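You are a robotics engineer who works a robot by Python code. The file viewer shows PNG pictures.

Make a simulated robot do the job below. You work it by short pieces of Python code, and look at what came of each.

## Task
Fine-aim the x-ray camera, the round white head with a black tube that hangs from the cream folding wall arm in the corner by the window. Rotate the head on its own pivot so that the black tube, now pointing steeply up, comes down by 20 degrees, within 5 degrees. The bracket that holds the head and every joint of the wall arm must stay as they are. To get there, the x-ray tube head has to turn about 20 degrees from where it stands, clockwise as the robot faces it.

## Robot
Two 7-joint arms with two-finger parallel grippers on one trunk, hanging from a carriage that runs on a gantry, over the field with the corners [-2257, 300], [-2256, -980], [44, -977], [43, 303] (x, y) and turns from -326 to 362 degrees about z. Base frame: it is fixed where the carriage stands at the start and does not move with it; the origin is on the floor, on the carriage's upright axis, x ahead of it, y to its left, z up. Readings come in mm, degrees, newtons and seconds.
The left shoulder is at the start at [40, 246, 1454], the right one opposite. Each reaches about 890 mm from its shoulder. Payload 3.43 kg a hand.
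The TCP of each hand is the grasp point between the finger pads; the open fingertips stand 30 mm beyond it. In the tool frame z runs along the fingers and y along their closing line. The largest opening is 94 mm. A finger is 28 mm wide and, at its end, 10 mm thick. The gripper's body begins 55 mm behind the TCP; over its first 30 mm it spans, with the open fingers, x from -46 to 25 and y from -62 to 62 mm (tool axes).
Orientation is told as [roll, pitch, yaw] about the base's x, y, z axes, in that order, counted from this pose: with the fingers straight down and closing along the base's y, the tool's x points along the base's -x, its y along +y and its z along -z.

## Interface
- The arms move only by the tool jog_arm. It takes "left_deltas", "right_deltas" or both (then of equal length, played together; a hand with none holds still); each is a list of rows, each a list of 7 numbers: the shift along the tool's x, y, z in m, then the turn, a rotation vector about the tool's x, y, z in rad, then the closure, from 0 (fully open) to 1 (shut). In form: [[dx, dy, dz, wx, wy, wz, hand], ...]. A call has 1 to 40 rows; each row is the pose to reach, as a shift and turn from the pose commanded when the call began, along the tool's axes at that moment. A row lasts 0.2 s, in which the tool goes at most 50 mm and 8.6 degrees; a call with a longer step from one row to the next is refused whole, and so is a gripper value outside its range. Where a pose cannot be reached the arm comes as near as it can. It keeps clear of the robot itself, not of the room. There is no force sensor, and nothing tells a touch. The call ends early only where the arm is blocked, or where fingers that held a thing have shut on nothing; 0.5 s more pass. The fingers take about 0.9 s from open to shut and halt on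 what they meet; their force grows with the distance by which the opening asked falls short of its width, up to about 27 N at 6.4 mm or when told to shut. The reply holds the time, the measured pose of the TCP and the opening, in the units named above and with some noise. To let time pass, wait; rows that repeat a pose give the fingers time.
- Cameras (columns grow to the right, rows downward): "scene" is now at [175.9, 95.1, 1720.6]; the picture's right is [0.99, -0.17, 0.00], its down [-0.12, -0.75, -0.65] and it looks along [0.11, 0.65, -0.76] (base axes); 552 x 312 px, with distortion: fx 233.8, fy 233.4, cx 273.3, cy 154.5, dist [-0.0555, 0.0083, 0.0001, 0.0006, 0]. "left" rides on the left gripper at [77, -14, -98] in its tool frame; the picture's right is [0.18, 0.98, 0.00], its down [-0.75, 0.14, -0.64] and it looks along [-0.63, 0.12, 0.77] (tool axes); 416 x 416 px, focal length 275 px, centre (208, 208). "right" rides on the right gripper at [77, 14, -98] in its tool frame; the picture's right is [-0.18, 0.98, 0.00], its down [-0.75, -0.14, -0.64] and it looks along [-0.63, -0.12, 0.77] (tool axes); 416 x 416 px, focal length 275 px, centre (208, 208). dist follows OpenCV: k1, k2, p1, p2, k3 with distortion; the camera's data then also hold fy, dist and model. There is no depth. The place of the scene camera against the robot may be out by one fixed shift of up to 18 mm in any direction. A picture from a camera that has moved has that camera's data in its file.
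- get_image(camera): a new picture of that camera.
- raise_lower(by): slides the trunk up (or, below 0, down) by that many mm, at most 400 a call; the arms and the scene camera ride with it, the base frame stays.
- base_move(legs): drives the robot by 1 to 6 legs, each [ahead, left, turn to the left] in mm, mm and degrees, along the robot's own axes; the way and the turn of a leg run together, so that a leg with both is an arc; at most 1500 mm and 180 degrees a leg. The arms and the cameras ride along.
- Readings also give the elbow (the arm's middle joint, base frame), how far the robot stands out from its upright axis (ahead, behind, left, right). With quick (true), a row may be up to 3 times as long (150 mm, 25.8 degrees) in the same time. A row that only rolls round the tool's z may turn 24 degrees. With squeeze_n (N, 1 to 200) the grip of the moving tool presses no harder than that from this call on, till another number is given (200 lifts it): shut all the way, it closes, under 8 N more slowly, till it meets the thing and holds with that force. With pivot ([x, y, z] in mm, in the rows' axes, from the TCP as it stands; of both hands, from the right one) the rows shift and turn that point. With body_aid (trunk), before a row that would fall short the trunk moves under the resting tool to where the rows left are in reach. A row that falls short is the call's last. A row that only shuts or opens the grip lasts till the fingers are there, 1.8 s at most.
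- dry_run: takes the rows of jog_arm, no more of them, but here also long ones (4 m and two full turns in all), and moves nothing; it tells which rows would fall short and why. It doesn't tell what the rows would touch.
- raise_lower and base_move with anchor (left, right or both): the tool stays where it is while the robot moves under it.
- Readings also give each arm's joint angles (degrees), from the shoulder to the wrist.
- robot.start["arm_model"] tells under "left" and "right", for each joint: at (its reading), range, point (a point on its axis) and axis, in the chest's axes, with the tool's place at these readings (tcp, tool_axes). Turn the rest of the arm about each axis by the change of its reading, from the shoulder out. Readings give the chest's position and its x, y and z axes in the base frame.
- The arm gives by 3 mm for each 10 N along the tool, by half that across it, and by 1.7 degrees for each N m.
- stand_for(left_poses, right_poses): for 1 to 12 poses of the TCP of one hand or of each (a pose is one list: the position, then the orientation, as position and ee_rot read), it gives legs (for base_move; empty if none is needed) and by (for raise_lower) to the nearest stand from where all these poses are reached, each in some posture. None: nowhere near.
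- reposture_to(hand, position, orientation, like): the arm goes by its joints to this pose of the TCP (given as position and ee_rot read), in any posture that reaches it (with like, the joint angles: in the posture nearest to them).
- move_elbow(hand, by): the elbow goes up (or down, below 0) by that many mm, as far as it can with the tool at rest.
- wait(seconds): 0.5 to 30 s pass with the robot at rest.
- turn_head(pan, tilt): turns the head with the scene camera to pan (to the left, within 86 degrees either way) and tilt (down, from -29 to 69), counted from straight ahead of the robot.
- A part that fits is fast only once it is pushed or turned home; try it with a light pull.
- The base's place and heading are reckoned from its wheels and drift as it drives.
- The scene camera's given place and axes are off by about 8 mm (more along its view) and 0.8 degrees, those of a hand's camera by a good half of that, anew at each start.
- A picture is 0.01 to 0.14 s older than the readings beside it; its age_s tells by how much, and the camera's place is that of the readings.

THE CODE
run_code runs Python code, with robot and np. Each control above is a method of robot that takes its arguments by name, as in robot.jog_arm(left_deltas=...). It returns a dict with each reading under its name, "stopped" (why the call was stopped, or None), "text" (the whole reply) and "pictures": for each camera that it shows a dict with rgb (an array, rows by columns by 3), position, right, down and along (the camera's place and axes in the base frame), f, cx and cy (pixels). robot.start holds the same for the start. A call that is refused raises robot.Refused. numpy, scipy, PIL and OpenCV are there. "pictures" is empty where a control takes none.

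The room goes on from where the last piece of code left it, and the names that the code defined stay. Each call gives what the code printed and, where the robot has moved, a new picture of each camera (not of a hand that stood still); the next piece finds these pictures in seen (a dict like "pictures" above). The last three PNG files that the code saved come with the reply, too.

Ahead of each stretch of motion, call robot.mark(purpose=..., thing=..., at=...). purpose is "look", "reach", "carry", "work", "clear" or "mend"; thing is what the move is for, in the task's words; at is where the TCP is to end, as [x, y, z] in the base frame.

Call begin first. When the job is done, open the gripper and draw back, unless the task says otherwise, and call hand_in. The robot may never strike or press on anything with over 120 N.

Request:
begin()

```text
The code runs in /workdir/runs/start0.
time_s: 0.0
left_position: [450.5, 405.3, 1486.9]
left_ee_rot: [0.0, -0.1, -0.1]
left_opening: 93.9
left_joint angles: [-16.3, 146.4, 22.0, 91.6, -82.0, 52.9, 115.5]
left_elbow: [150.2, 424.9, 1723.8]
right_position: [320.3, 2.9, 1461.8]
right_ee_rot: [0.1, -0.1, 0.0]
right_opening: 94.1
right_joint angles: [146.1, 13.0, -98.6, 111.3, -71.0, 52.2, -166.8]
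right_elbow: [231.4, -289.3, 1731.0]
trunk travel left (down, up): [-607.0, 174.0]
robot x, y, heading: [-0.6, -2.6, 0.0]
stands out: [502.0, 94.0, 504.0, 355.0]
chest position: [-0.1, -0.1, 1454.3]
chest axes: [[1.0, 0.0, 0.0], [0.0, 1.0, 0.0], [0.0, 0.0, 1.0]]
head pan, tilt: [80.5, 49.1]
at 0 s; pictures: scene, right, left
```

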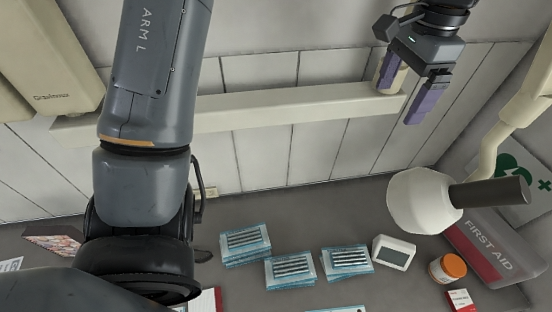

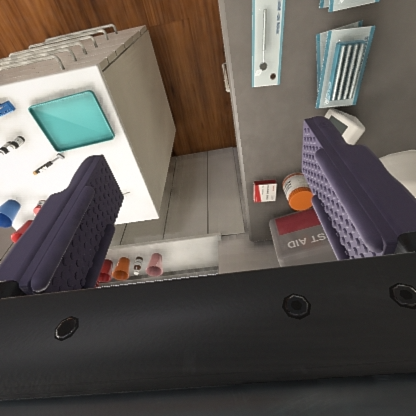

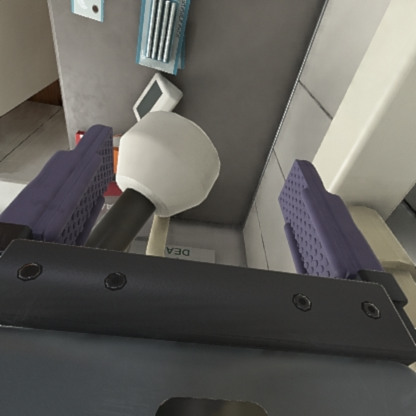

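```python
import cv2, json
from PIL import Image
np.set_printoptions(precision=3, suppress=True)
st = robot.start
print(st.keys())
for k,p in st['pictures'].items():
    print(k, {a:(b if a!='rgb' else b.shape) for a,b in p.items()})
print(st['arm_model'])
def save(p,name,s=3,crop=None):
    im=p['rgb']
    if crop: im=im[crop[1]:crop[3],crop[0]:crop[2]]
    Image.fromarray(im).resize((im.shape[1]*s,im.shape[0]*s),Image.BICUBIC).save(name)
save(st['pictures']['scene'],'s0.png',3)
save(st['pictures']['left'],'l0.png',3)
```

```text
dict_keys(['stopped', 'text', 'time_s', 'left_position', 'left_ee_rot', 'left_opening', 'left_joint angles', 'left_elbow', 'right_position', 'right_ee_rot', 'right_opening', 'right_joint angles', 'right_elbow', 'trunk travel left (down, up)', 'robot x, y, heading', 'stands out', 'chest position', 'chest axes', 'head pan, tilt', 'pictures', 'arm_model'])
scene {'position': array([ 175.9,   95.1, 1720.6]), 'right': array([ 0.986, -0.165,  0.   ]), 'down': array([-0.125, -0.746, -0.654]), 'along': array([ 0.108,  0.645, -0.756]), 'f': 233.8, 'cx': 273.3, 'cy': 154.5, 'fy': 233.4, 'dist': array([-0.056,  0.008,  0.   ,  0.001,  0.   ]), 'model': 'radial', 'age_s': 0.035, 'rgb': (312, 552, 3)}
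right {'position': array([ 243.9,   18.1, 1557.7]), 'right': array([0.184, 0.983, 0.   ]), 'down': array([ 0.754, -0.141,  0.642]), 'along': array([ 0.631, -0.118, -0.767]), 'f': 274.9, 'cx': 208.0, 'cy': 208.0, 'age_s': 0.017, 'rgb': (416, 416, 3)}
left {'position': array([ 374.5,  389. , 1583.8]), 'right': array([-0.184,  0.983, -0.   ]), 'down': array([0.753, 0.141, 0.643]), 'along': array([ 0.632,  0.118, -0.766]), 'f': 274.9, 'cx': 208.0, 'cy': 208.0, 'age_s': 0.021, 'rgb': (416, 416, 3)}
{'left': {'at': [-16.29, 146.44, 21.98, 91.59, -82.02, 52.92, 115.52], 'range': [[-66.0, 170.0], [-23.0, 147.0], [-147.0, 147.0], [2.0, 144.0], [-84.0, 84.0], [-115.0, 115.0], [-172.0, 172.0]], 'point': [[40.0, 173.2, 0.0], [40.0, 246.2, 0.0], [63.8, 302.4, 81.3], [148.8, 423.7, 269.1], [423.4, 348.2, 270.4], [450.3, 404.4, 223.2], [450.3, 404.4, 168.2]], 'axis': [[0.0, -1.0, 0.0], [0.9599, 0.0, -0.2804], [-0.2337, -0.5528, -0.7999], [0.2154, 0.7728, -0.597], [-0.2599, -0.544, -0.7978], [-0.9023, 0.4312, -0.0001], [-0.0001, 0.0, 1.0]], 'slides': [False, False, False, False, False, False, False], 'tcp': [450.3, 404.4, 33.2], 'tool_axes': [[-1.0, 0.0004, -0.0001], [0.0004, 1.0, 0.0], [0.0001, 0.0, -1.0]]}, 'right': {'at': [146.07, 12.99, -98.6, 111.28, -71.05, 52.16, -166.83], 'range': [[-66.0, 170.0], [-23.0, 147.0], [-147.0, 147.0], [2.0, 144.0], [-84.0, 84.0], [-115.0, 115.0], [-172.0, 172.0]], 'point': [[40.0, -173.2, 0.0], [40.0, -246.2, 0.0], [95.3, -269.0, 82.2], [232.0, -292.2, 277.1], [260.3, -10.6, 245.4], [320.4, 3.5, 197.5], [320.4, 3.5, 142.5]], 'axis': [[0.0, -1.0, 0.0], [0.8297, 0.0, -0.5582], [0.5439, -0.2248, 0.8085], [-0.8016, 0.1456, 0.5798], [0.5969, 0.1402, 0.79], [-0.2284, 0.9736, -0.0002], [0.0005, -0.0001, -1.0]], 'slides': [False, False, False, False, False,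 False, False], 'tcp': [320.5, 3.4, 7.5], 'tool_axes': [[-1.0, -0.0006, -0.0005], [-0.0006, 1.0, -0.0001], [0.0005, -0.0001, -1.0]]}}
at 0 s; pictures: s0.png, l0.png
```

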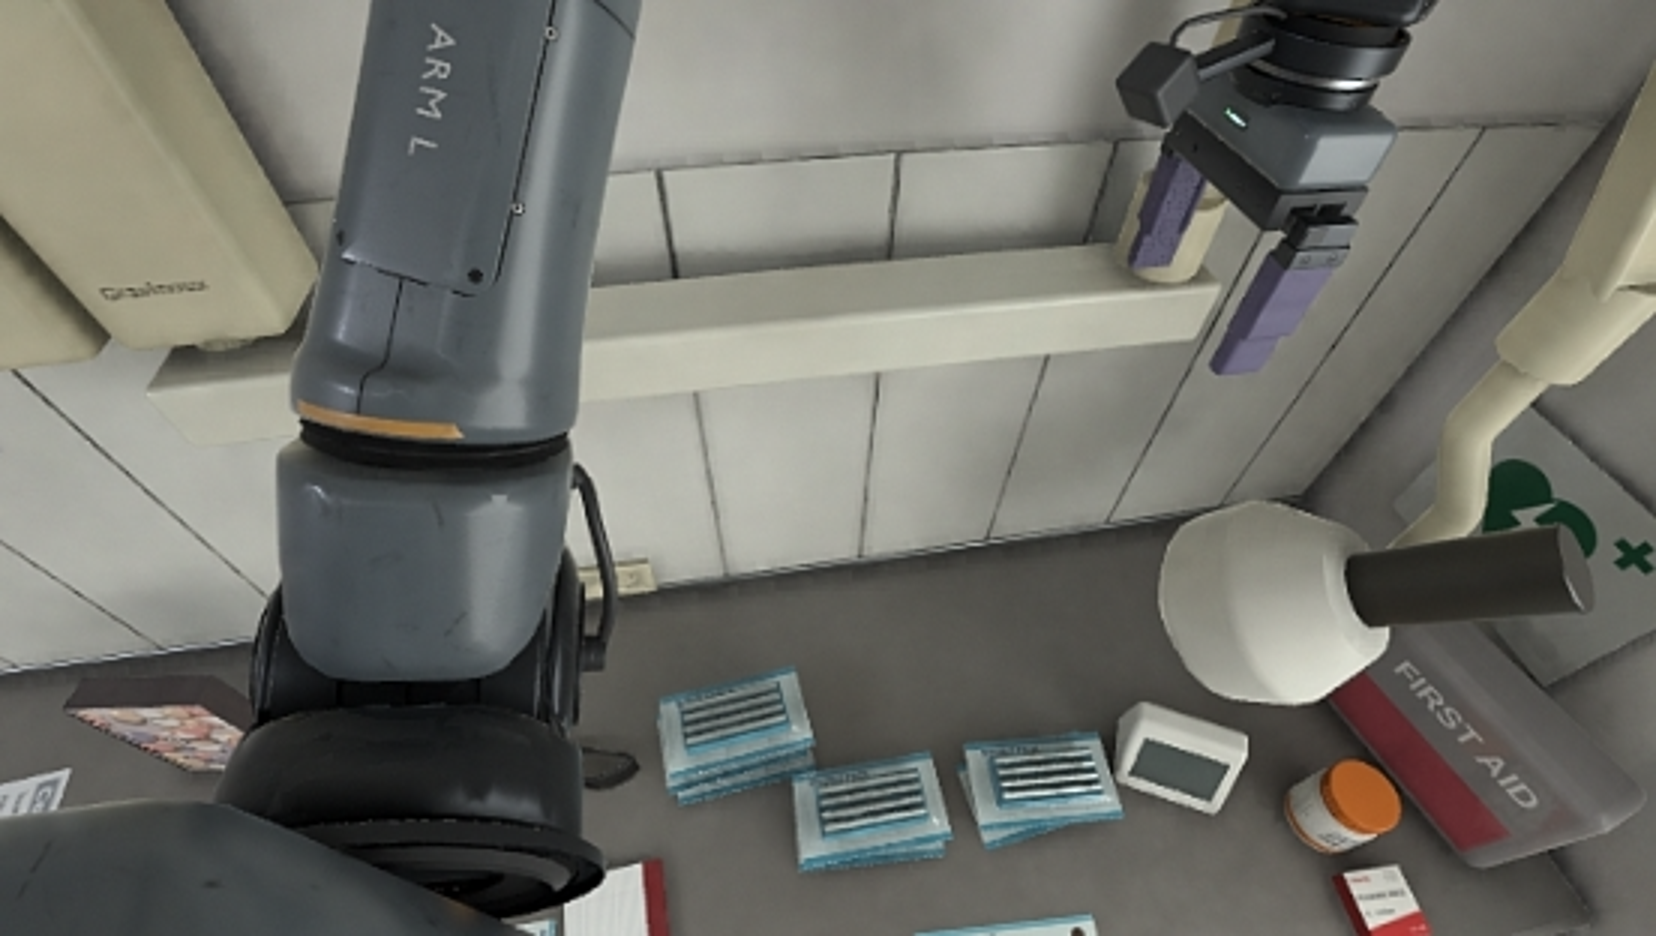

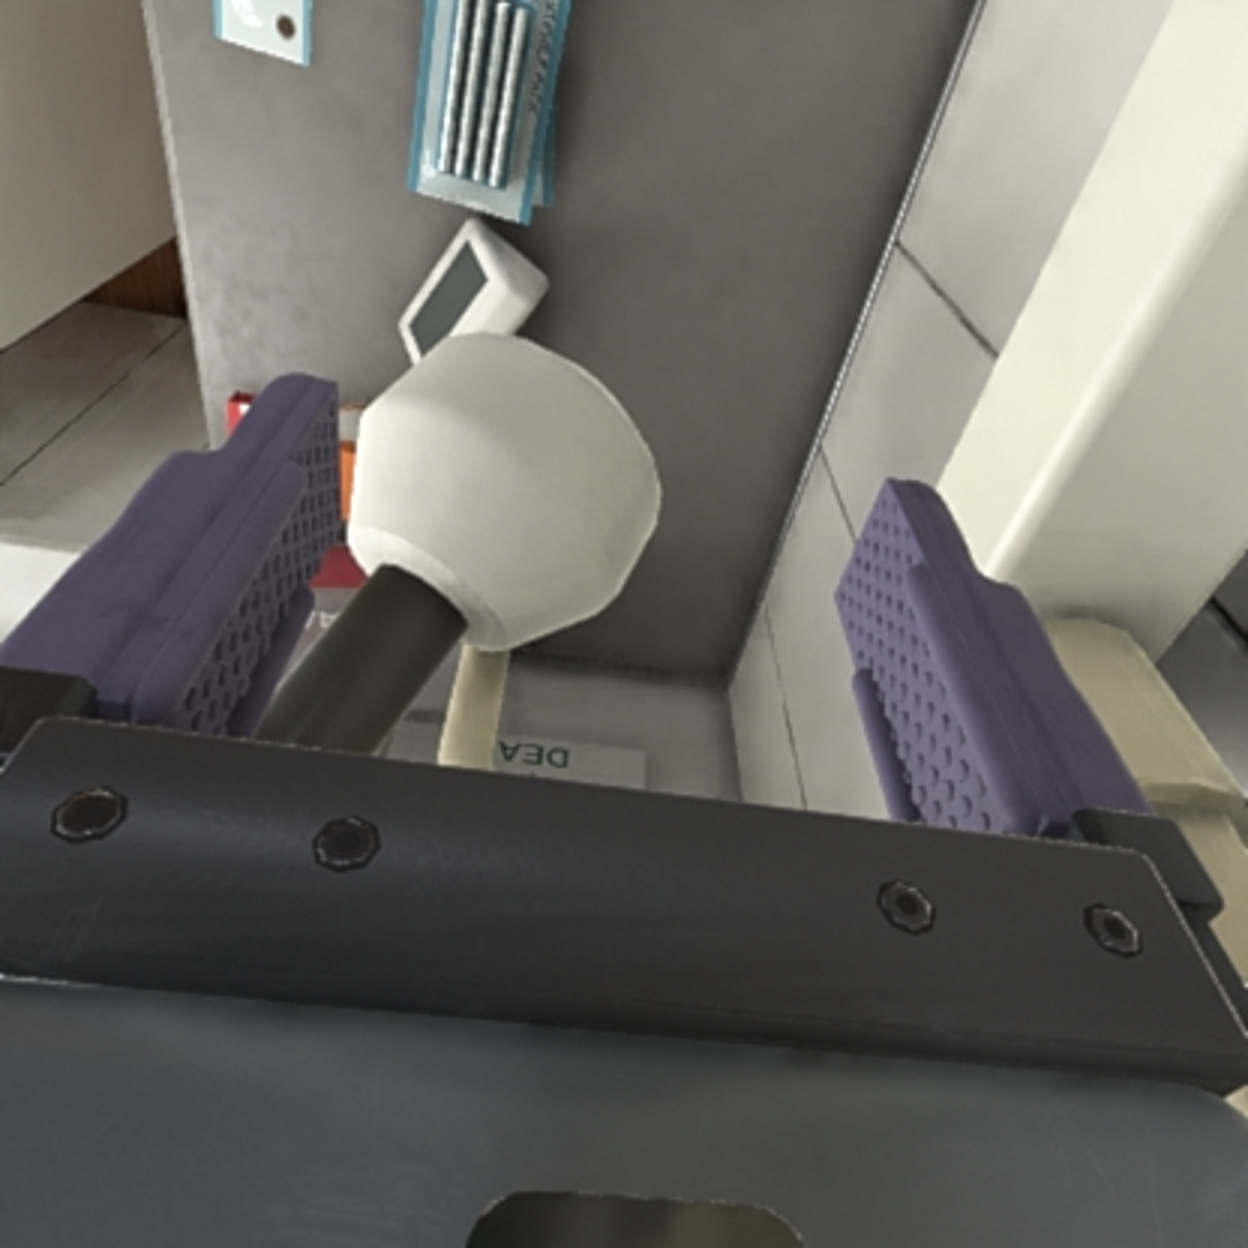

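```python
def ray(p,u,v):
    if 'dist' in p:
        K=np.array([[p['f'],0,p['cx']],[0,p['fy'],p['cy']],[0,0,1]])
        x,y=cv2.undistortPoints(np.array([[[u,v]]],float),K,np.array(p['dist'],float))[0,0]
    else:
        x=(u-p['cx'])/p['f'];y=(v-p['cy'])/p['f']
    d=np.array(p['right'])*x+np.array(p['down'])*y+np.array(p['along'])
    return np.array(p['position'],float),d/np.linalg.norm(d)
def proj(p,X):
    X=np.atleast_2d(X)-p['position']
    z=X@p['along'];x=X@p['right']/z;y=X@p['down']/z
    if 'dist' in p:
        k1,k2,p1,p2,k3=p['dist'];r2=x*x+y*y
        s=1+k1*r2+k2*r2*r2+k3*r2**3
        x,y=x*s+2*p1*x*y+p2*(r2+2*x*x),y*s+p1*(r2+2*y*y)+2*p2*x*y
        return np.stack([p['f']*x+p['cx'],p['fy']*y+p['cy']],1)
    return np.stack([p['f']*x+p['cx'],p['f']*y+p['cy']],1)
def tri(rays):
    A=np.zeros((3,3));b=np.zeros(3)
    for o,d in rays:
        M=np.eye(3)-np.outer(d,d);A+=M;b+=M@o
    X=np.linalg.solve(A,b)
    return X,[float(np.linalg.norm(np.cross(X-o,d))) for o,d in rays]
S0=st['pictures']['scene'];L0=st['pictures']['left'];R0=st['pictures']['right']
print(tri([ray(S0,425,201),ray(L0,168,163)]))
print(tri([ray(S0,452,197),ray(L0,141,200)]))
robot.mark(purpose='look',thing='x-ray camera head',at=list(st['left_position']))
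r=robot.turn_head(pan=35,tilt=35)
print(r['text'])
S1=robot.get_image(camera='scene')['pictures']['scene']
print({a:(b if a!='rgb' else b.shape) for a,b in S1.items()})
save(S1,'s1.png',3)
```

```text
(array([ 675.378,  360.059, 1107.402]), [7.508407909628564, 7.508407909628558])
(array([ 708.376,  325.201, 1180.626]), [1.8999897019582304, 1.8999897019582914])
time_s: 1.5
left_position: [450.5, 405.3, 1486.9]
left_ee_rot: [0.0, -0.1, -0.1]
left_opening: 93.9
left_joint angles: [-16.3, 146.4, 22.0, 91.6, -82.0, 52.9, 115.5]
left_elbow: [150.2, 424.9, 1723.8]
right_position: [320.3, 2.9, 1461.8]
right_ee_rot: [0.1, -0.1, 0.0]
right_opening: 94.1
right_joint angles: [146.1, 13.0, -98.6, 111.3, -71.0, 52.2, -166.8]
right_elbow: [231.4, -289.3, 1731.0]
trunk travel left (down, up): [-607.0, 174.0]
robot x, y, heading: [-0.6, -2.6, 0.0]
stands out: [502.0, 94.0, 504.0, 355.0]
chest position: [-0.1, -0.1, 1454.3]
chest axes: [[1.0, 0.0, 0.0], [0.0, 1.0, 0.0], [0.0, 0.0, 1.0]]
head pan, tilt: [35.1, 35.0]
{'position': array([ 251.2,   64. , 1746.5]), 'right': array([ 0.575, -0.818,  0.   ]), 'down': array([-0.469, -0.329, -0.82 ]), 'along': array([ 0.671,  0.471, -0.573]), 'f': 233.8, 'cx': 273.3, 'cy': 154.5, 'fy': 233.4, 'dist': array([-0.056,  0.008,  0.   ,  0.001,  0.   ]), 'model': 'radial', 'age_s': 0.036, 'rgb': (312, 552, 3)}
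at 2 s; pictures: scene, s1.png
```

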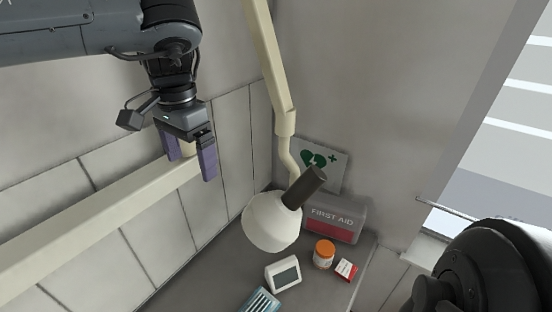

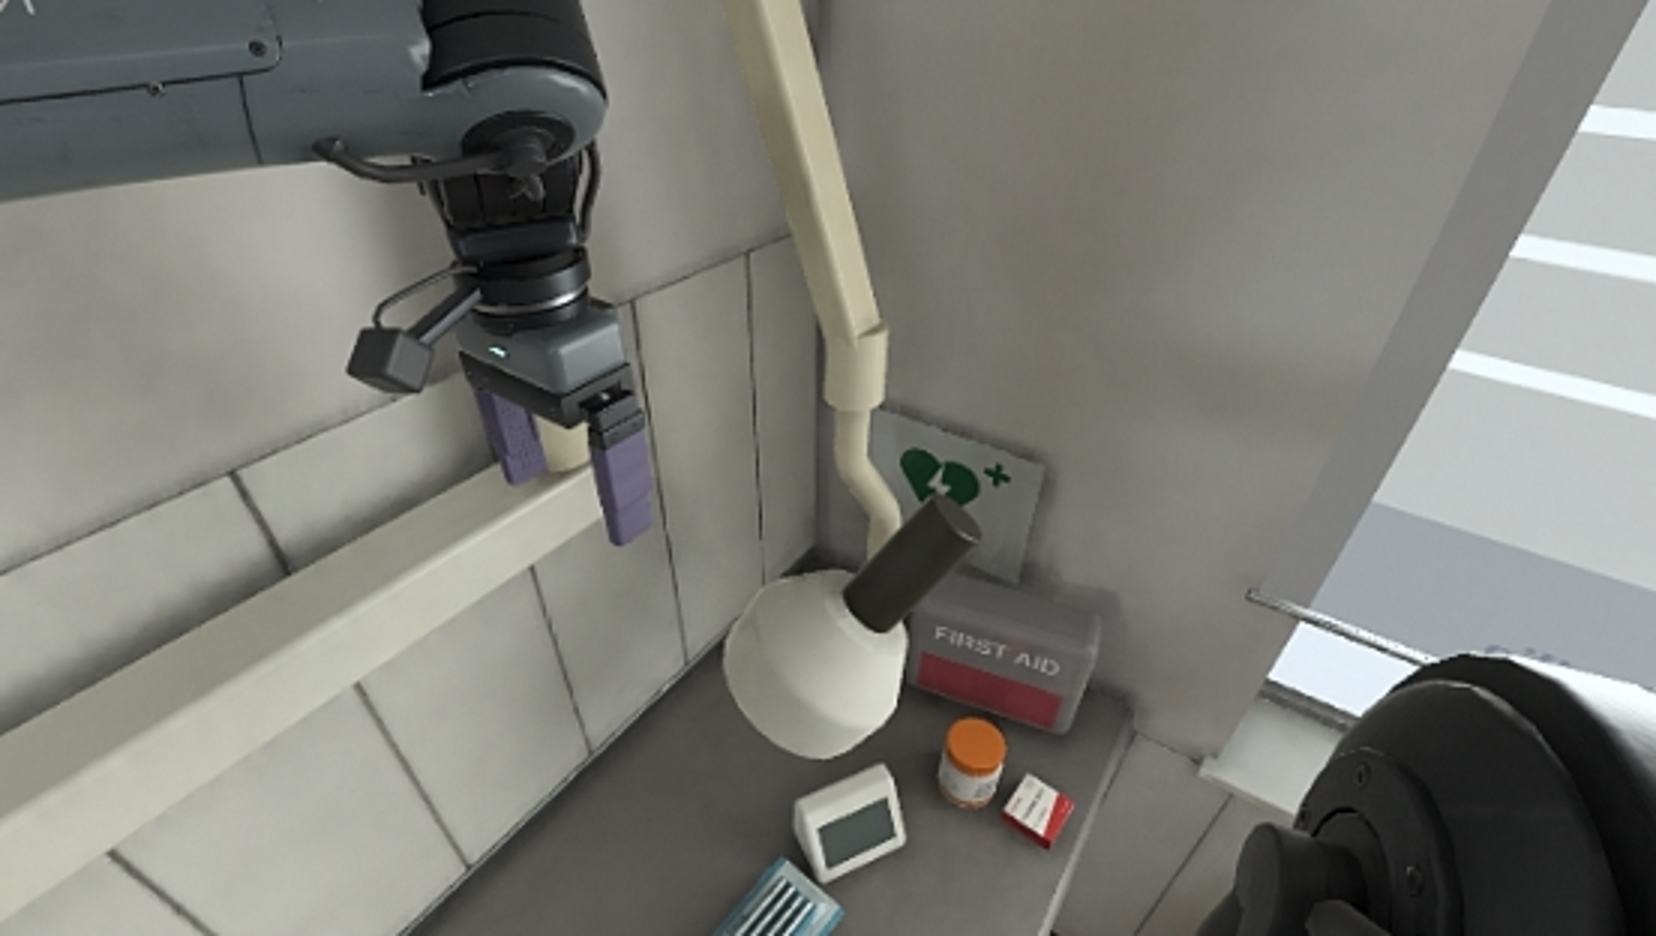

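```python
def avg(cam,n=6):
    ps=[robot.get_image(camera=cam)['pictures'][cam] for _ in range(n)]
    p=dict(ps[-1]);p['rgb']=np.clip(np.mean([q['rgb'].astype(float) for q in ps],0)+.5,0,255).astype(np.uint8)
    for k in ['position','right','down','along']:
        p[k]=np.mean([q[k] for q in ps],0)
    return p
S1=avg('scene');L1=avg('left');R1=avg('right')
from PIL import ImageDraw
def zoom(p,name,crop,s=8,pts=None,lines=None,gamma=1.0,grid=10):
    im=p['rgb'][crop[1]:crop[3],crop[0]:crop[2]]
    im=(255*(im/255.)**gamma).astype(np.uint8)
    I=Image.fromarray(im).resize((im.shape[1]*s,im.shape[0]*s),Image.BICUBIC)
    d=ImageDraw.Draw(I)
    T=lambda u,v:((u-crop[0]+.5)*s,(v-crop[1]+.5)*s)
    if grid:
        for u in range((crop[0]//grid+1)*grid,crop[2],grid):
            x,_=T(u,0);d.line([(x,0),(x,8)],fill=(255,255,0));d.text((x+2,8),str(u),fill=(255,255,0))
        for v in range((crop[1]//grid+1)*grid,crop[3],grid):
            _,y=T(0,v);d.line([(0,y),(8,y)],fill=(255,255,0));d.text((10,y-5),str(v),fill=(255,255,0))
        for u in range((crop[0]//grid+1)*grid,crop[2],grid):
            for v in range((crop[1]//grid+1)*grid,crop[3],grid):
                x,y=T(u,v);d.ellipse([x-1,y-1,x+1,y+1],fill=(0,200,255))
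    if pts is not None:
        for u,v in pts:
            x,y=T(u,v);d.ellipse([x-1.5,y-1.5,x+1.5,y+1.5],fill=(255,0,0))
    if lines is not None:
        for l in lines:
            d.line([T(u,v) for u,v in l],fill=(0,255,0))
    I.save(name)
zoom(S1,'a.png',(225,90,345,265),7,gamma=0.8)
zoom(S0,'b.png',(375,70,552,250),7,gamma=0.8)
zoom(L1,'c.png',(70,95,240,270),7,gamma=0.8)
print(L1['position'],L0['position'],L1['along'],L0['along'])
```

```text
[ 374.5  389.  1583.8] [ 374.5  389.  1583.8] [ 0.632  0.118 -0.766] [ 0.632  0.118 -0.766]
at 2 s; pictures: a.png, b.png, c.png
```

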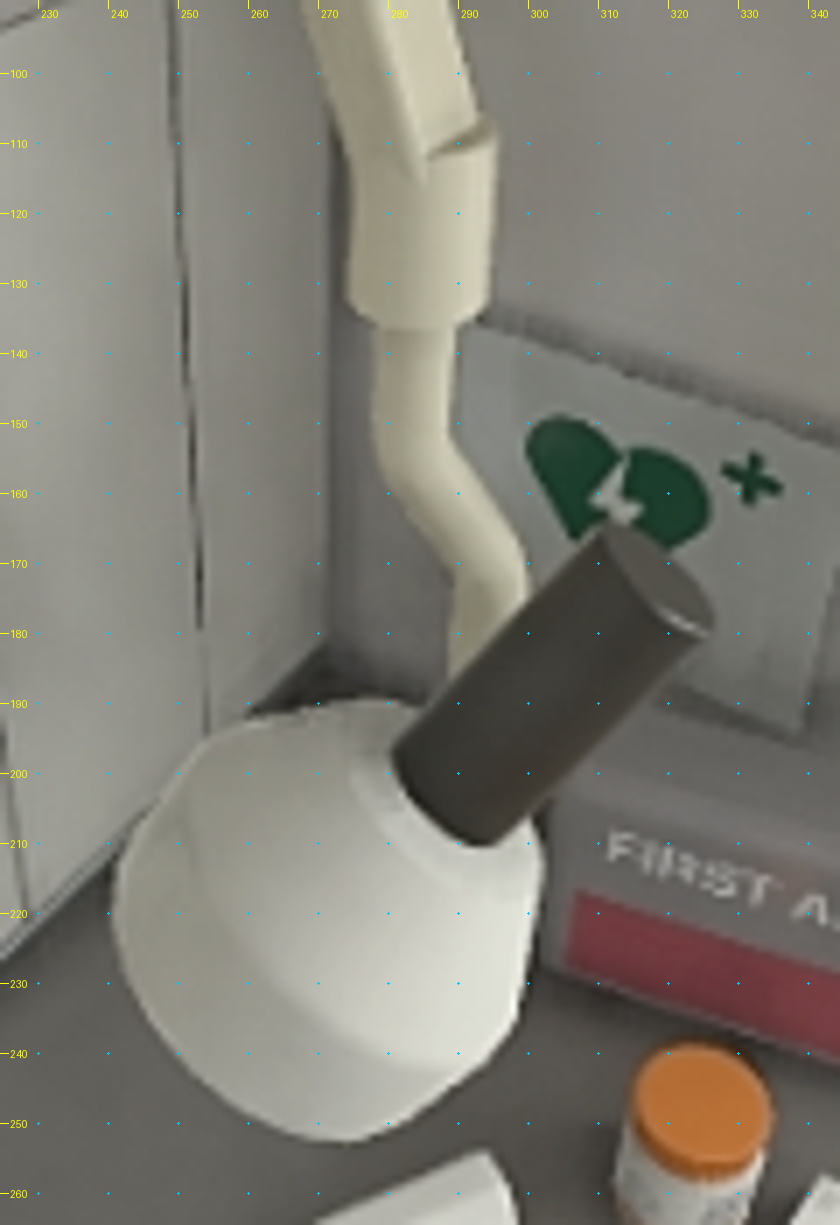

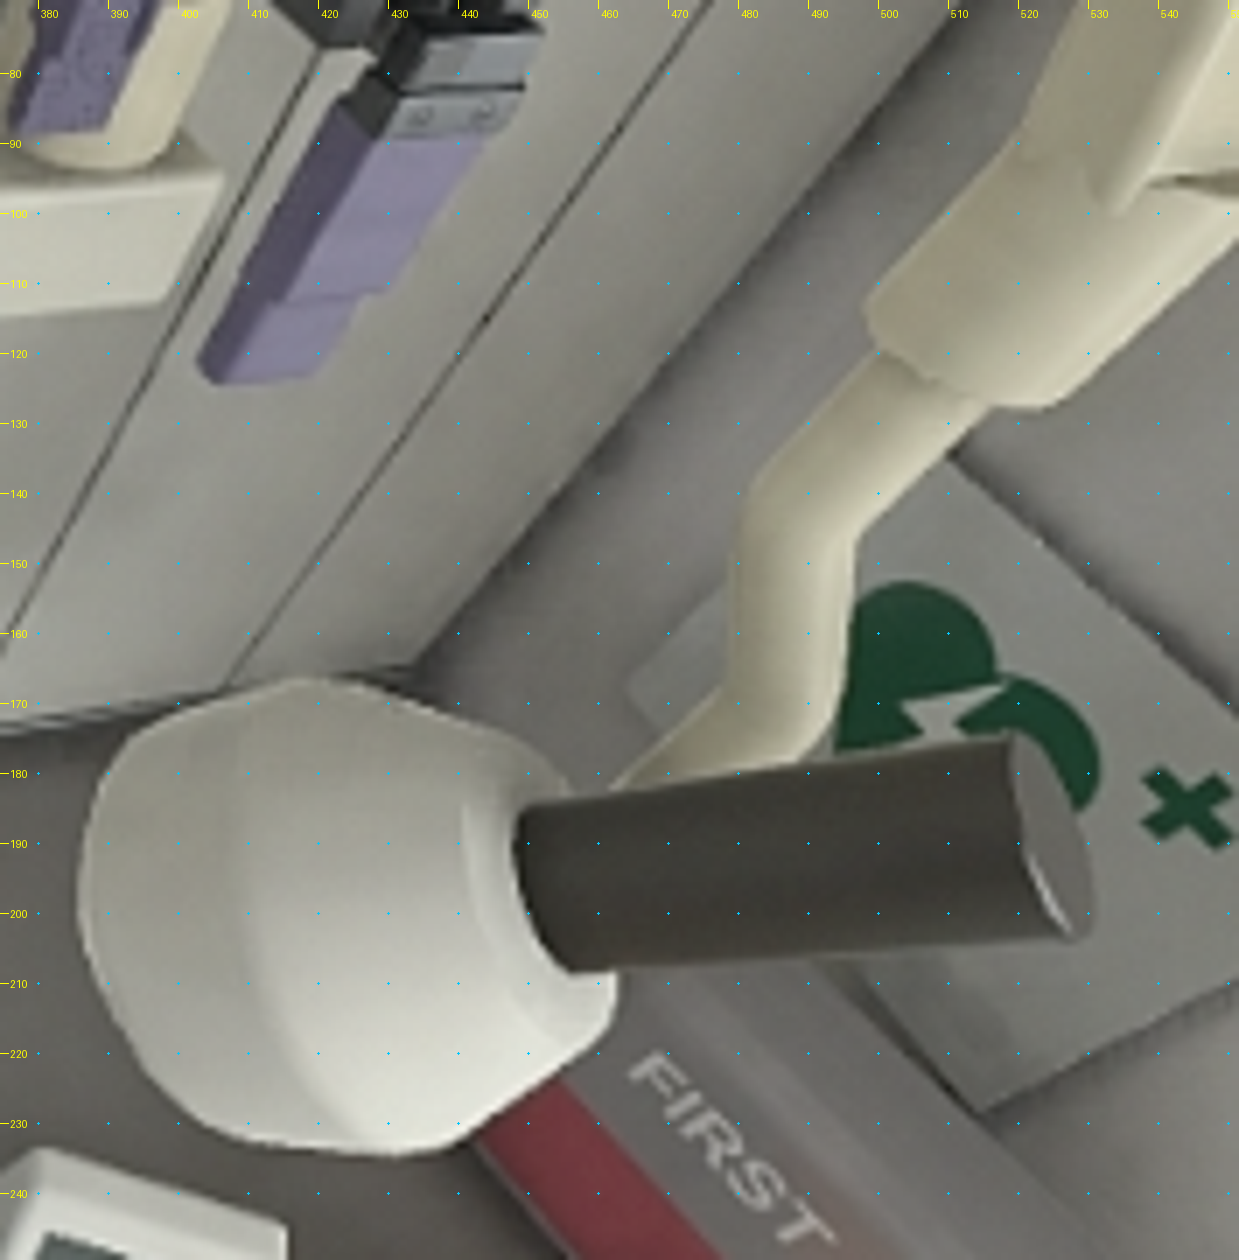

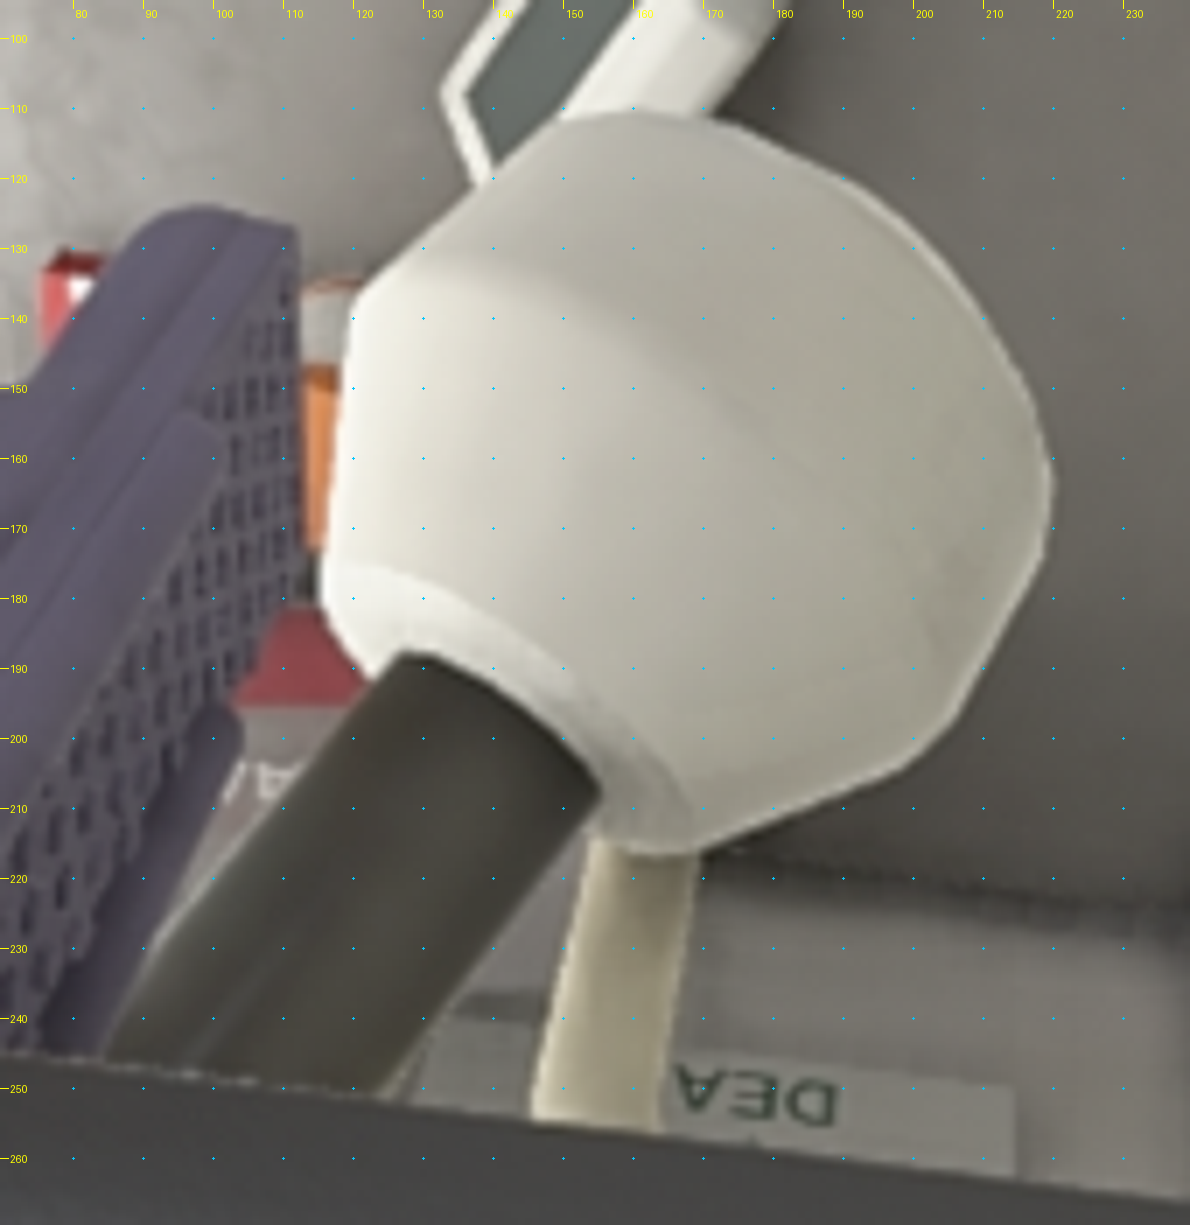

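```python
from scipy.optimize import least_squares
from scipy.spatial.transform import Rotation as Rot
zs=lambda pts,c,s=7:[(x/s+c[0]-.5,y/s+c[1]-.5) for x,y in pts]
cS1=(225,90);cS0=(375,70);cL=(70,95)
tip=tri([ray(S1,*zs([(660,578)],cS1)[0]),ray(S0,*zs([(1052,838)],cS0)[0])])
base=tri([ray(S1,*zs([(445,797)],cS1)[0]),ray(S0,*zs([(547,890)],cS0)[0]),ray(L1,*zs([(502,723)],cL)[0])])
print(tip,base)
def cylfit(obs,P,d,r,fixdir=False):
    d=np.array(d,float);d/=np.linalg.norm(d)
    a=np.cross(d,[1,0,0]);a/=np.linalg.norm(a);b=np.cross(d,a)
    rays=[ray(p,u,v) for p,pts in obs for u,v in pts]
    def un(x):
        dd=d+(0 if fixdir else x[2]*a+x[3]*b);return P+x[0]*a+x[1]*b,dd/np.linalg.norm(dd),x[4]
    def f(x):
        Q,dd,r=un(x);out=[]
        for o,e in rays:
            n=np.cross(dd,e);n/=np.linalg.norm(n);out.append(abs((Q-o)@n)-r)
        return np.array(out)
    s=least_squares(f,[0,0,0,0,r]);return un(s.x),s.fun
obs=[(S1,zs([(400,742),(590,540),(505,835),(700,640)],cS1)),(S0,zs([(535,803),(1000,738),(590,972),(1060,941)],cS0)),(L1,zs([(395,660),(110,1040),(595,805),(380,1085)],cL))]
(P,d,rr),res=cylfit(obs,base[0],tip[0]-base[0],28);print(P,d,rr,res,np.degrees(np.arcsin(d[2])),np.degrees(np.arctan2(d[1],d[0])))
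# lower bracket leg
obs=[(S1,zs([(450,620),(447,670),(529,595)],cS1)),(S0,zs([(620,782),(700,712)],cS0)),(L1,zs([(587,850),(533,1105),(700,860),(660,1120)],cL))]
print(cylfit(obs,np.array([820,370,1200.]),[0,0,1],17,True))
obs=[(S1,zs([(374,350),(373,420),(454,350),(449,420)],cS1)),(S0,zs([(865,362),(780,450),(975,415),(890,495)],cS0))]
print(cylfit(obs,np.array([720,370,1380.]),[0,0,1],17,True))
```

```text
(array([ 787.81 ,  267.925, 1288.885]), [2.481240800781284, 2.4812408007811744]) (array([ 705.267,  325.326, 1185.088]), [3.8491451733379884, 1.5315093770016226, 2.702144736947403])
[ 700.946  325.155 1188.429] [ 0.478 -0.42   0.772] 31.272407951420764 [ 1.787  2.531 -1.654 -2.319 -0.752 -1.265  2.779  3.703 -0.307 -2.279
  0.506 -2.731] 50.52929067373639 -41.30158867614278
((array([ 804.851,  361.922, 1200.   ]), array([0., 0., 1.]), np.float64(17.981472557599833)), array([ 1.889,  2.127,  0.417, -1.407, -2.903,  0.364, -0.84 , -0.071,
        0.425]))
((array([ 765.001,  386.732, 1380.   ]), array([0., 0., 1.]), np.float64(16.8805828494925)), array([ 0.173,  0.205,  0.605, -0.19 , -0.649,  0.272,  0.171, -0.587]))
at 2 s; pictures: none, as the robot has not moved
```

```python
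oS1=(S1,zs([(400,742),(590,540),(505,835),(700,640)],cS1));oS0=(S0,zs([(535,803),(1000,738),(590,972),(1060,941)],cS0));oL=(L1,zs([(395,660),(110,1040),(595,805),(380,1085)],cL))
for obs in ([oS1,oL],[oS0,oL]):
    (P,d,rr),res=cylfit(obs,base[0],tip[0]-base[0],28);print(P,d,rr,res,np.degrees(np.arcsin(d[2])),np.degrees(np.arctan2(d[1],d[0])))
for p,pts in (oS1,oS0,oL):
    e=[ray(p,*q)[1] for q in pts]
    n1=np.cross(e[0],e[1]);n2=np.cross(e[2],e[3]);n1/=np.linalg.norm(n1);n2/=np.linalg.norm(n2)
    n=n1+n2;n/=np.linalg.norm(n);v=np.cross(n1,n2);print(n,v/np.linalg.norm(v),np.degrees(np.arcsin(np.linalg.norm(v))))
zoom(S1,'a.png',(100,60,400,312),5,gamma=0.8,grid=20)
zoom(R1,'b.png',(200,0,416,290),5,gamma=0.8,grid=20)
```

```text
[ 698.156  325.929 1191.076] [ 0.473 -0.417  0.776] 30.504965478301813 [ 0.589  0.818  0.773  0.549  0.267 -1.622  0.977 -2.351] 50.89028825182631 -41.41136176905857
[ 703.945  324.43  1185.643] [ 0.491 -0.423  0.762] 31.487883504769062 [ 0.919  1.396  0.986  1.148 -0.207 -1.976  0.495 -2.76 ] 49.605210918936244 -40.713552428588905
[-0.04  -0.891 -0.452] [-0.473  0.416 -0.777] 5.222173450342538
[-0.068 -0.891 -0.449] [-0.444  0.43  -0.786] 5.07388500898533
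[-0.434 -0.874 -0.219] [ 0.758 -0.486  0.436] 7.122987318905019
at 2 s; pictures: a.png, b.png
```

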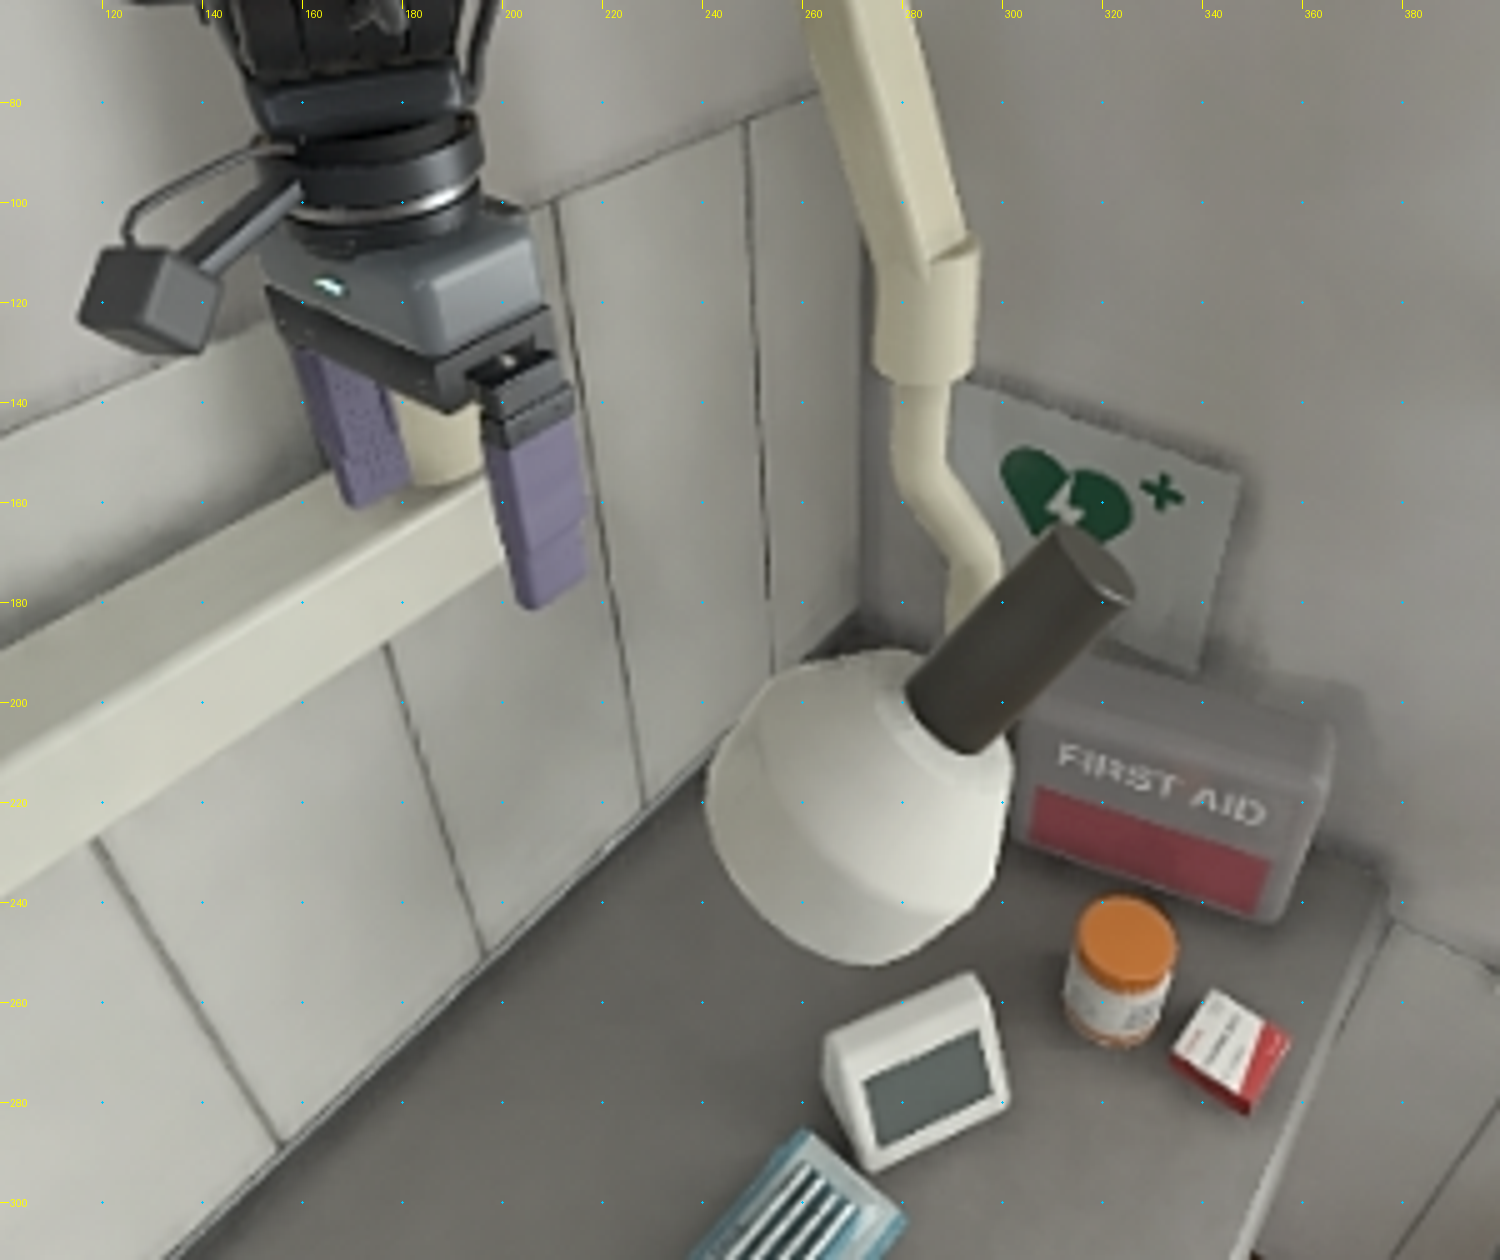

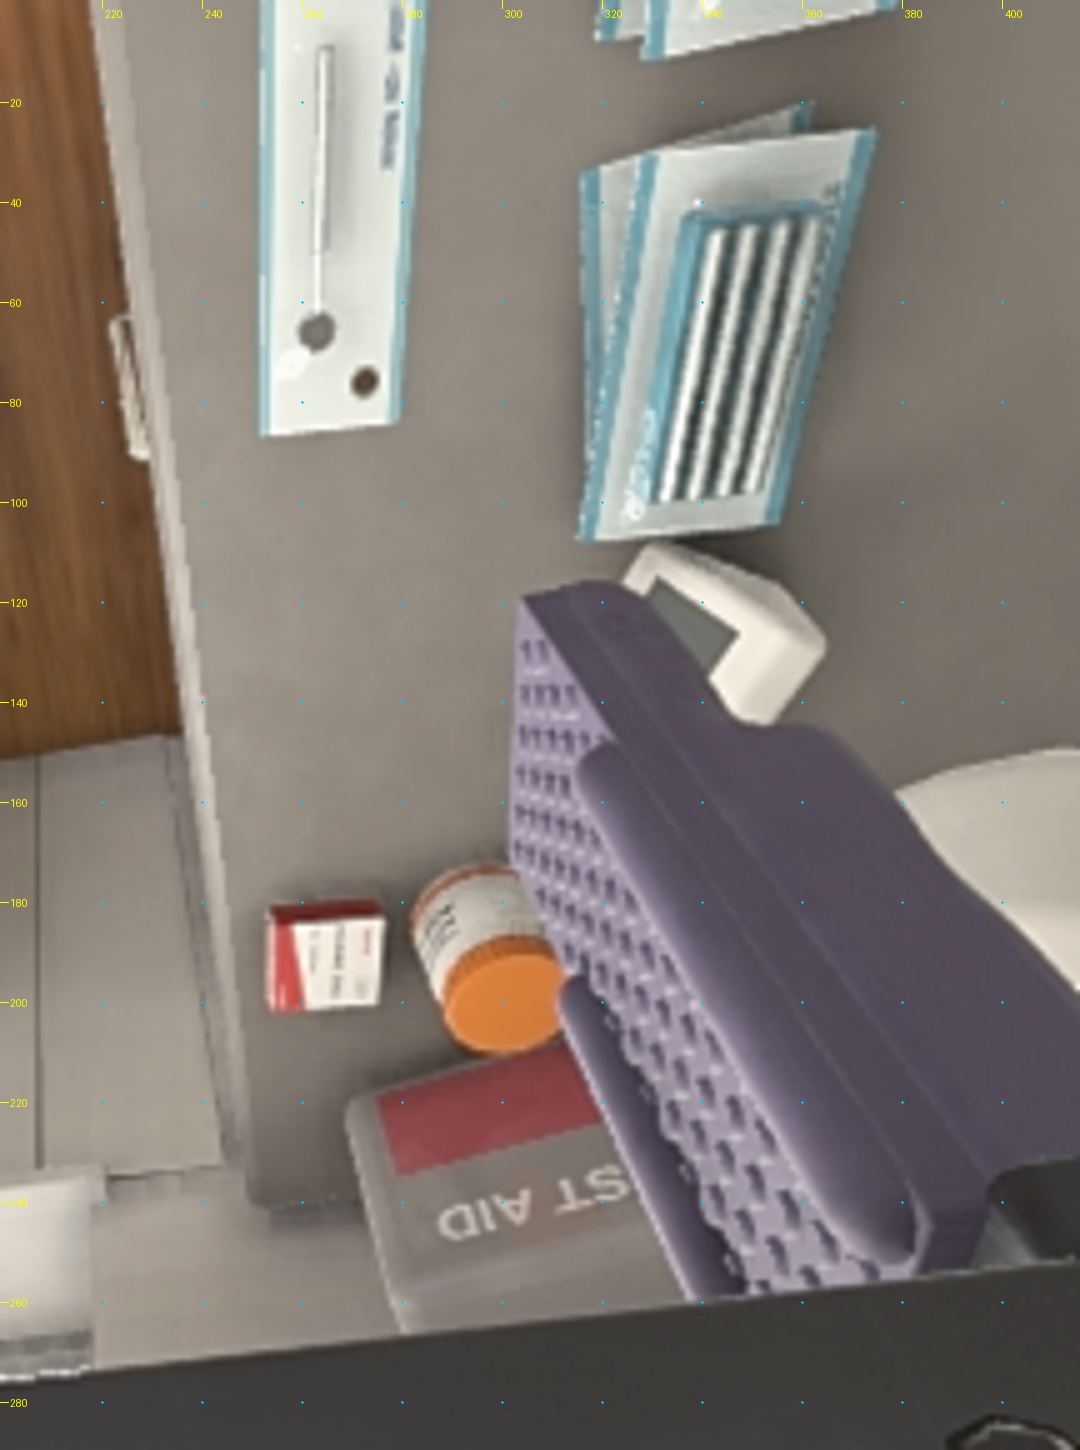

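```python
from scipy.ndimage import map_coordinates, gaussian_filter
def edge_pts(p,poly,step=1.5,w=2.0,sig=0.6):
    im=np.stack([gaussian_filter(p['rgb'][...,c].astype(float),sig) for c in range(3)],-1)
    out=[]
    poly=np.array(poly,float)
    for a,b in zip(poly[:-1],poly[1:]):
        L=np.linalg.norm(b-a);t=(b-a)/L;n=np.array([-t[1],t[0]])
        for s in np.arange(step/2,L,step):
            c=a+s*t;ss=np.arange(-w,w+.01,.1);q=c+ss[:,None]*n
            v=np.stack([map_coordinates(im[...,k],[q[:,1],q[:,0]],order=3,mode='nearest') for k in range(3)],1)
            g=np.linalg.norm(np.gradient(v,axis=0),axis=1);i=np.argmax(g)
            if 1<i<len(ss)-2: out.append(q[i])
    return np.array(out)
E={}
E['S1']=dict(p=S1,tube=[edge_pts(S1,zs(x,cS1)) for x in ([(405,737),(560,572)],[(508,832),(690,650)])],
   head=[edge_pts(S1,zs([(410,706),(370,699),(300,708),(240,722),(205,742),(165,795),(125,850),(112,905),(120,960),(150,1025),(200,1080),(270,1125),(340,1141),(390,1130),(440,1097),(490,1060),(518,1015),(532,940),(542,870),(530,828)],cS1))],
   tip=[edge_pts(S1,zs([(612,522),(640,528),(675,555),(703,590),(713,620),(706,634)],cS1),1,1.5),edge_pts(S1,zs([(606,540),(622,572),(650,602)],cS1),1,1.5)],
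   base=[edge_pts(S1,zs([(392,760),(402,790),(430,822),(462,842),(490,846)],cS1),1)])
E['S0']=dict(p=S0,tube=[edge_pts(S0,zs(x,cS0)) for x in ([(535,803),(820,761)],[(625,970),(1050,941)])],
   head=[edge_pts(S0,zs([(560,780),(500,738),(400,695),(320,678),(270,683),(180,710),(125,745),(92,800),(78,890),(90,980),(140,1080),(200,1130),(290,1148),(400,1154),(450,1143),(530,1092),(600,1035),(616,990)],cS0))],
   tip=[edge_pts(S0,zs([(1008,750),(1012,800),(1022,850)],cS0),1,1.5),edge_pts(S0,zs([(1080,815),(1095,870),(1095,915)],cS0),1,1.5)],
   base=[edge_pts(S0,zs([(517,815),(513,860),(525,915),(548,955),(570,972)],cS0),1)])
E['L1']=dict(p=L1,tube=[edge_pts(L1,zs(x,cL)) for x in ([(392,663),(175,922)],[(590,810),(385,1080)])],
   head=[edge_pts(L1,zs([(362,672),(330,625),(320,585),(335,450),(355,305),(390,268),(470,197)],cL)),edge_pts(L1,zs([(505,165),(550,126)],cL)),edge_pts(L1,zs([(715,117),(770,138),(860,185),(930,240),(990,320),(1035,405),(1053,485),(1042,560),(1000,640),(950,725),(905,767),(800,810),(705,848)],cL))],
   tip=[],base=[edge_pts(L1,zs([(410,651),(450,662),(510,697),(565,740),(598,785)],cL),1)])
for k,c,nm in (('S1',(225,140,345,265),'a.png'),('S0',(375,150,552,250),'b.png'),('L1',(70,95,240,270),'c.png')):
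    e=E[k];zoom(e['p'],nm,c,7,pts=np.vstack(e['tube']+e['head']+e['tip']+e['base']),grid=0)
def plane(p,pts):
    e=np.array([ray(p,*q)[1] for q in pts]);return np.linalg.svd(e)[2][-1]
NN={}
for k,e in E.items():
    n1,n2=[plane(e['p'],x) for x in e['tube']]
    if n1@n2<0:n2=-n2
    n=n1+n2;n/=np.linalg.norm(n);v=np.cross(n1,n2);NN[k]=n;print(k,n,v/np.linalg.norm(v),np.degrees(np.arcsin(np.linalg.norm(v))))
for k in ('S0','S1'):
    v=np.cross(NN[k],NN['L1']);print(v/np.linalg.norm(v))
```

```text
S1 [0.026 0.897 0.442] [-0.582  0.373 -0.722] 5.147040572974629
S0 [-0.057 -0.896 -0.44 ] [-0.243  0.439 -0.865] 5.522869351753094
L1 [0.444 0.867 0.228] [ 0.567 -0.468  0.678] 7.08269909883765
[ 0.41  -0.422  0.808]
[-0.392  0.416 -0.82 ]
at 2 s; pictures: a.png, b.png, c.png
```

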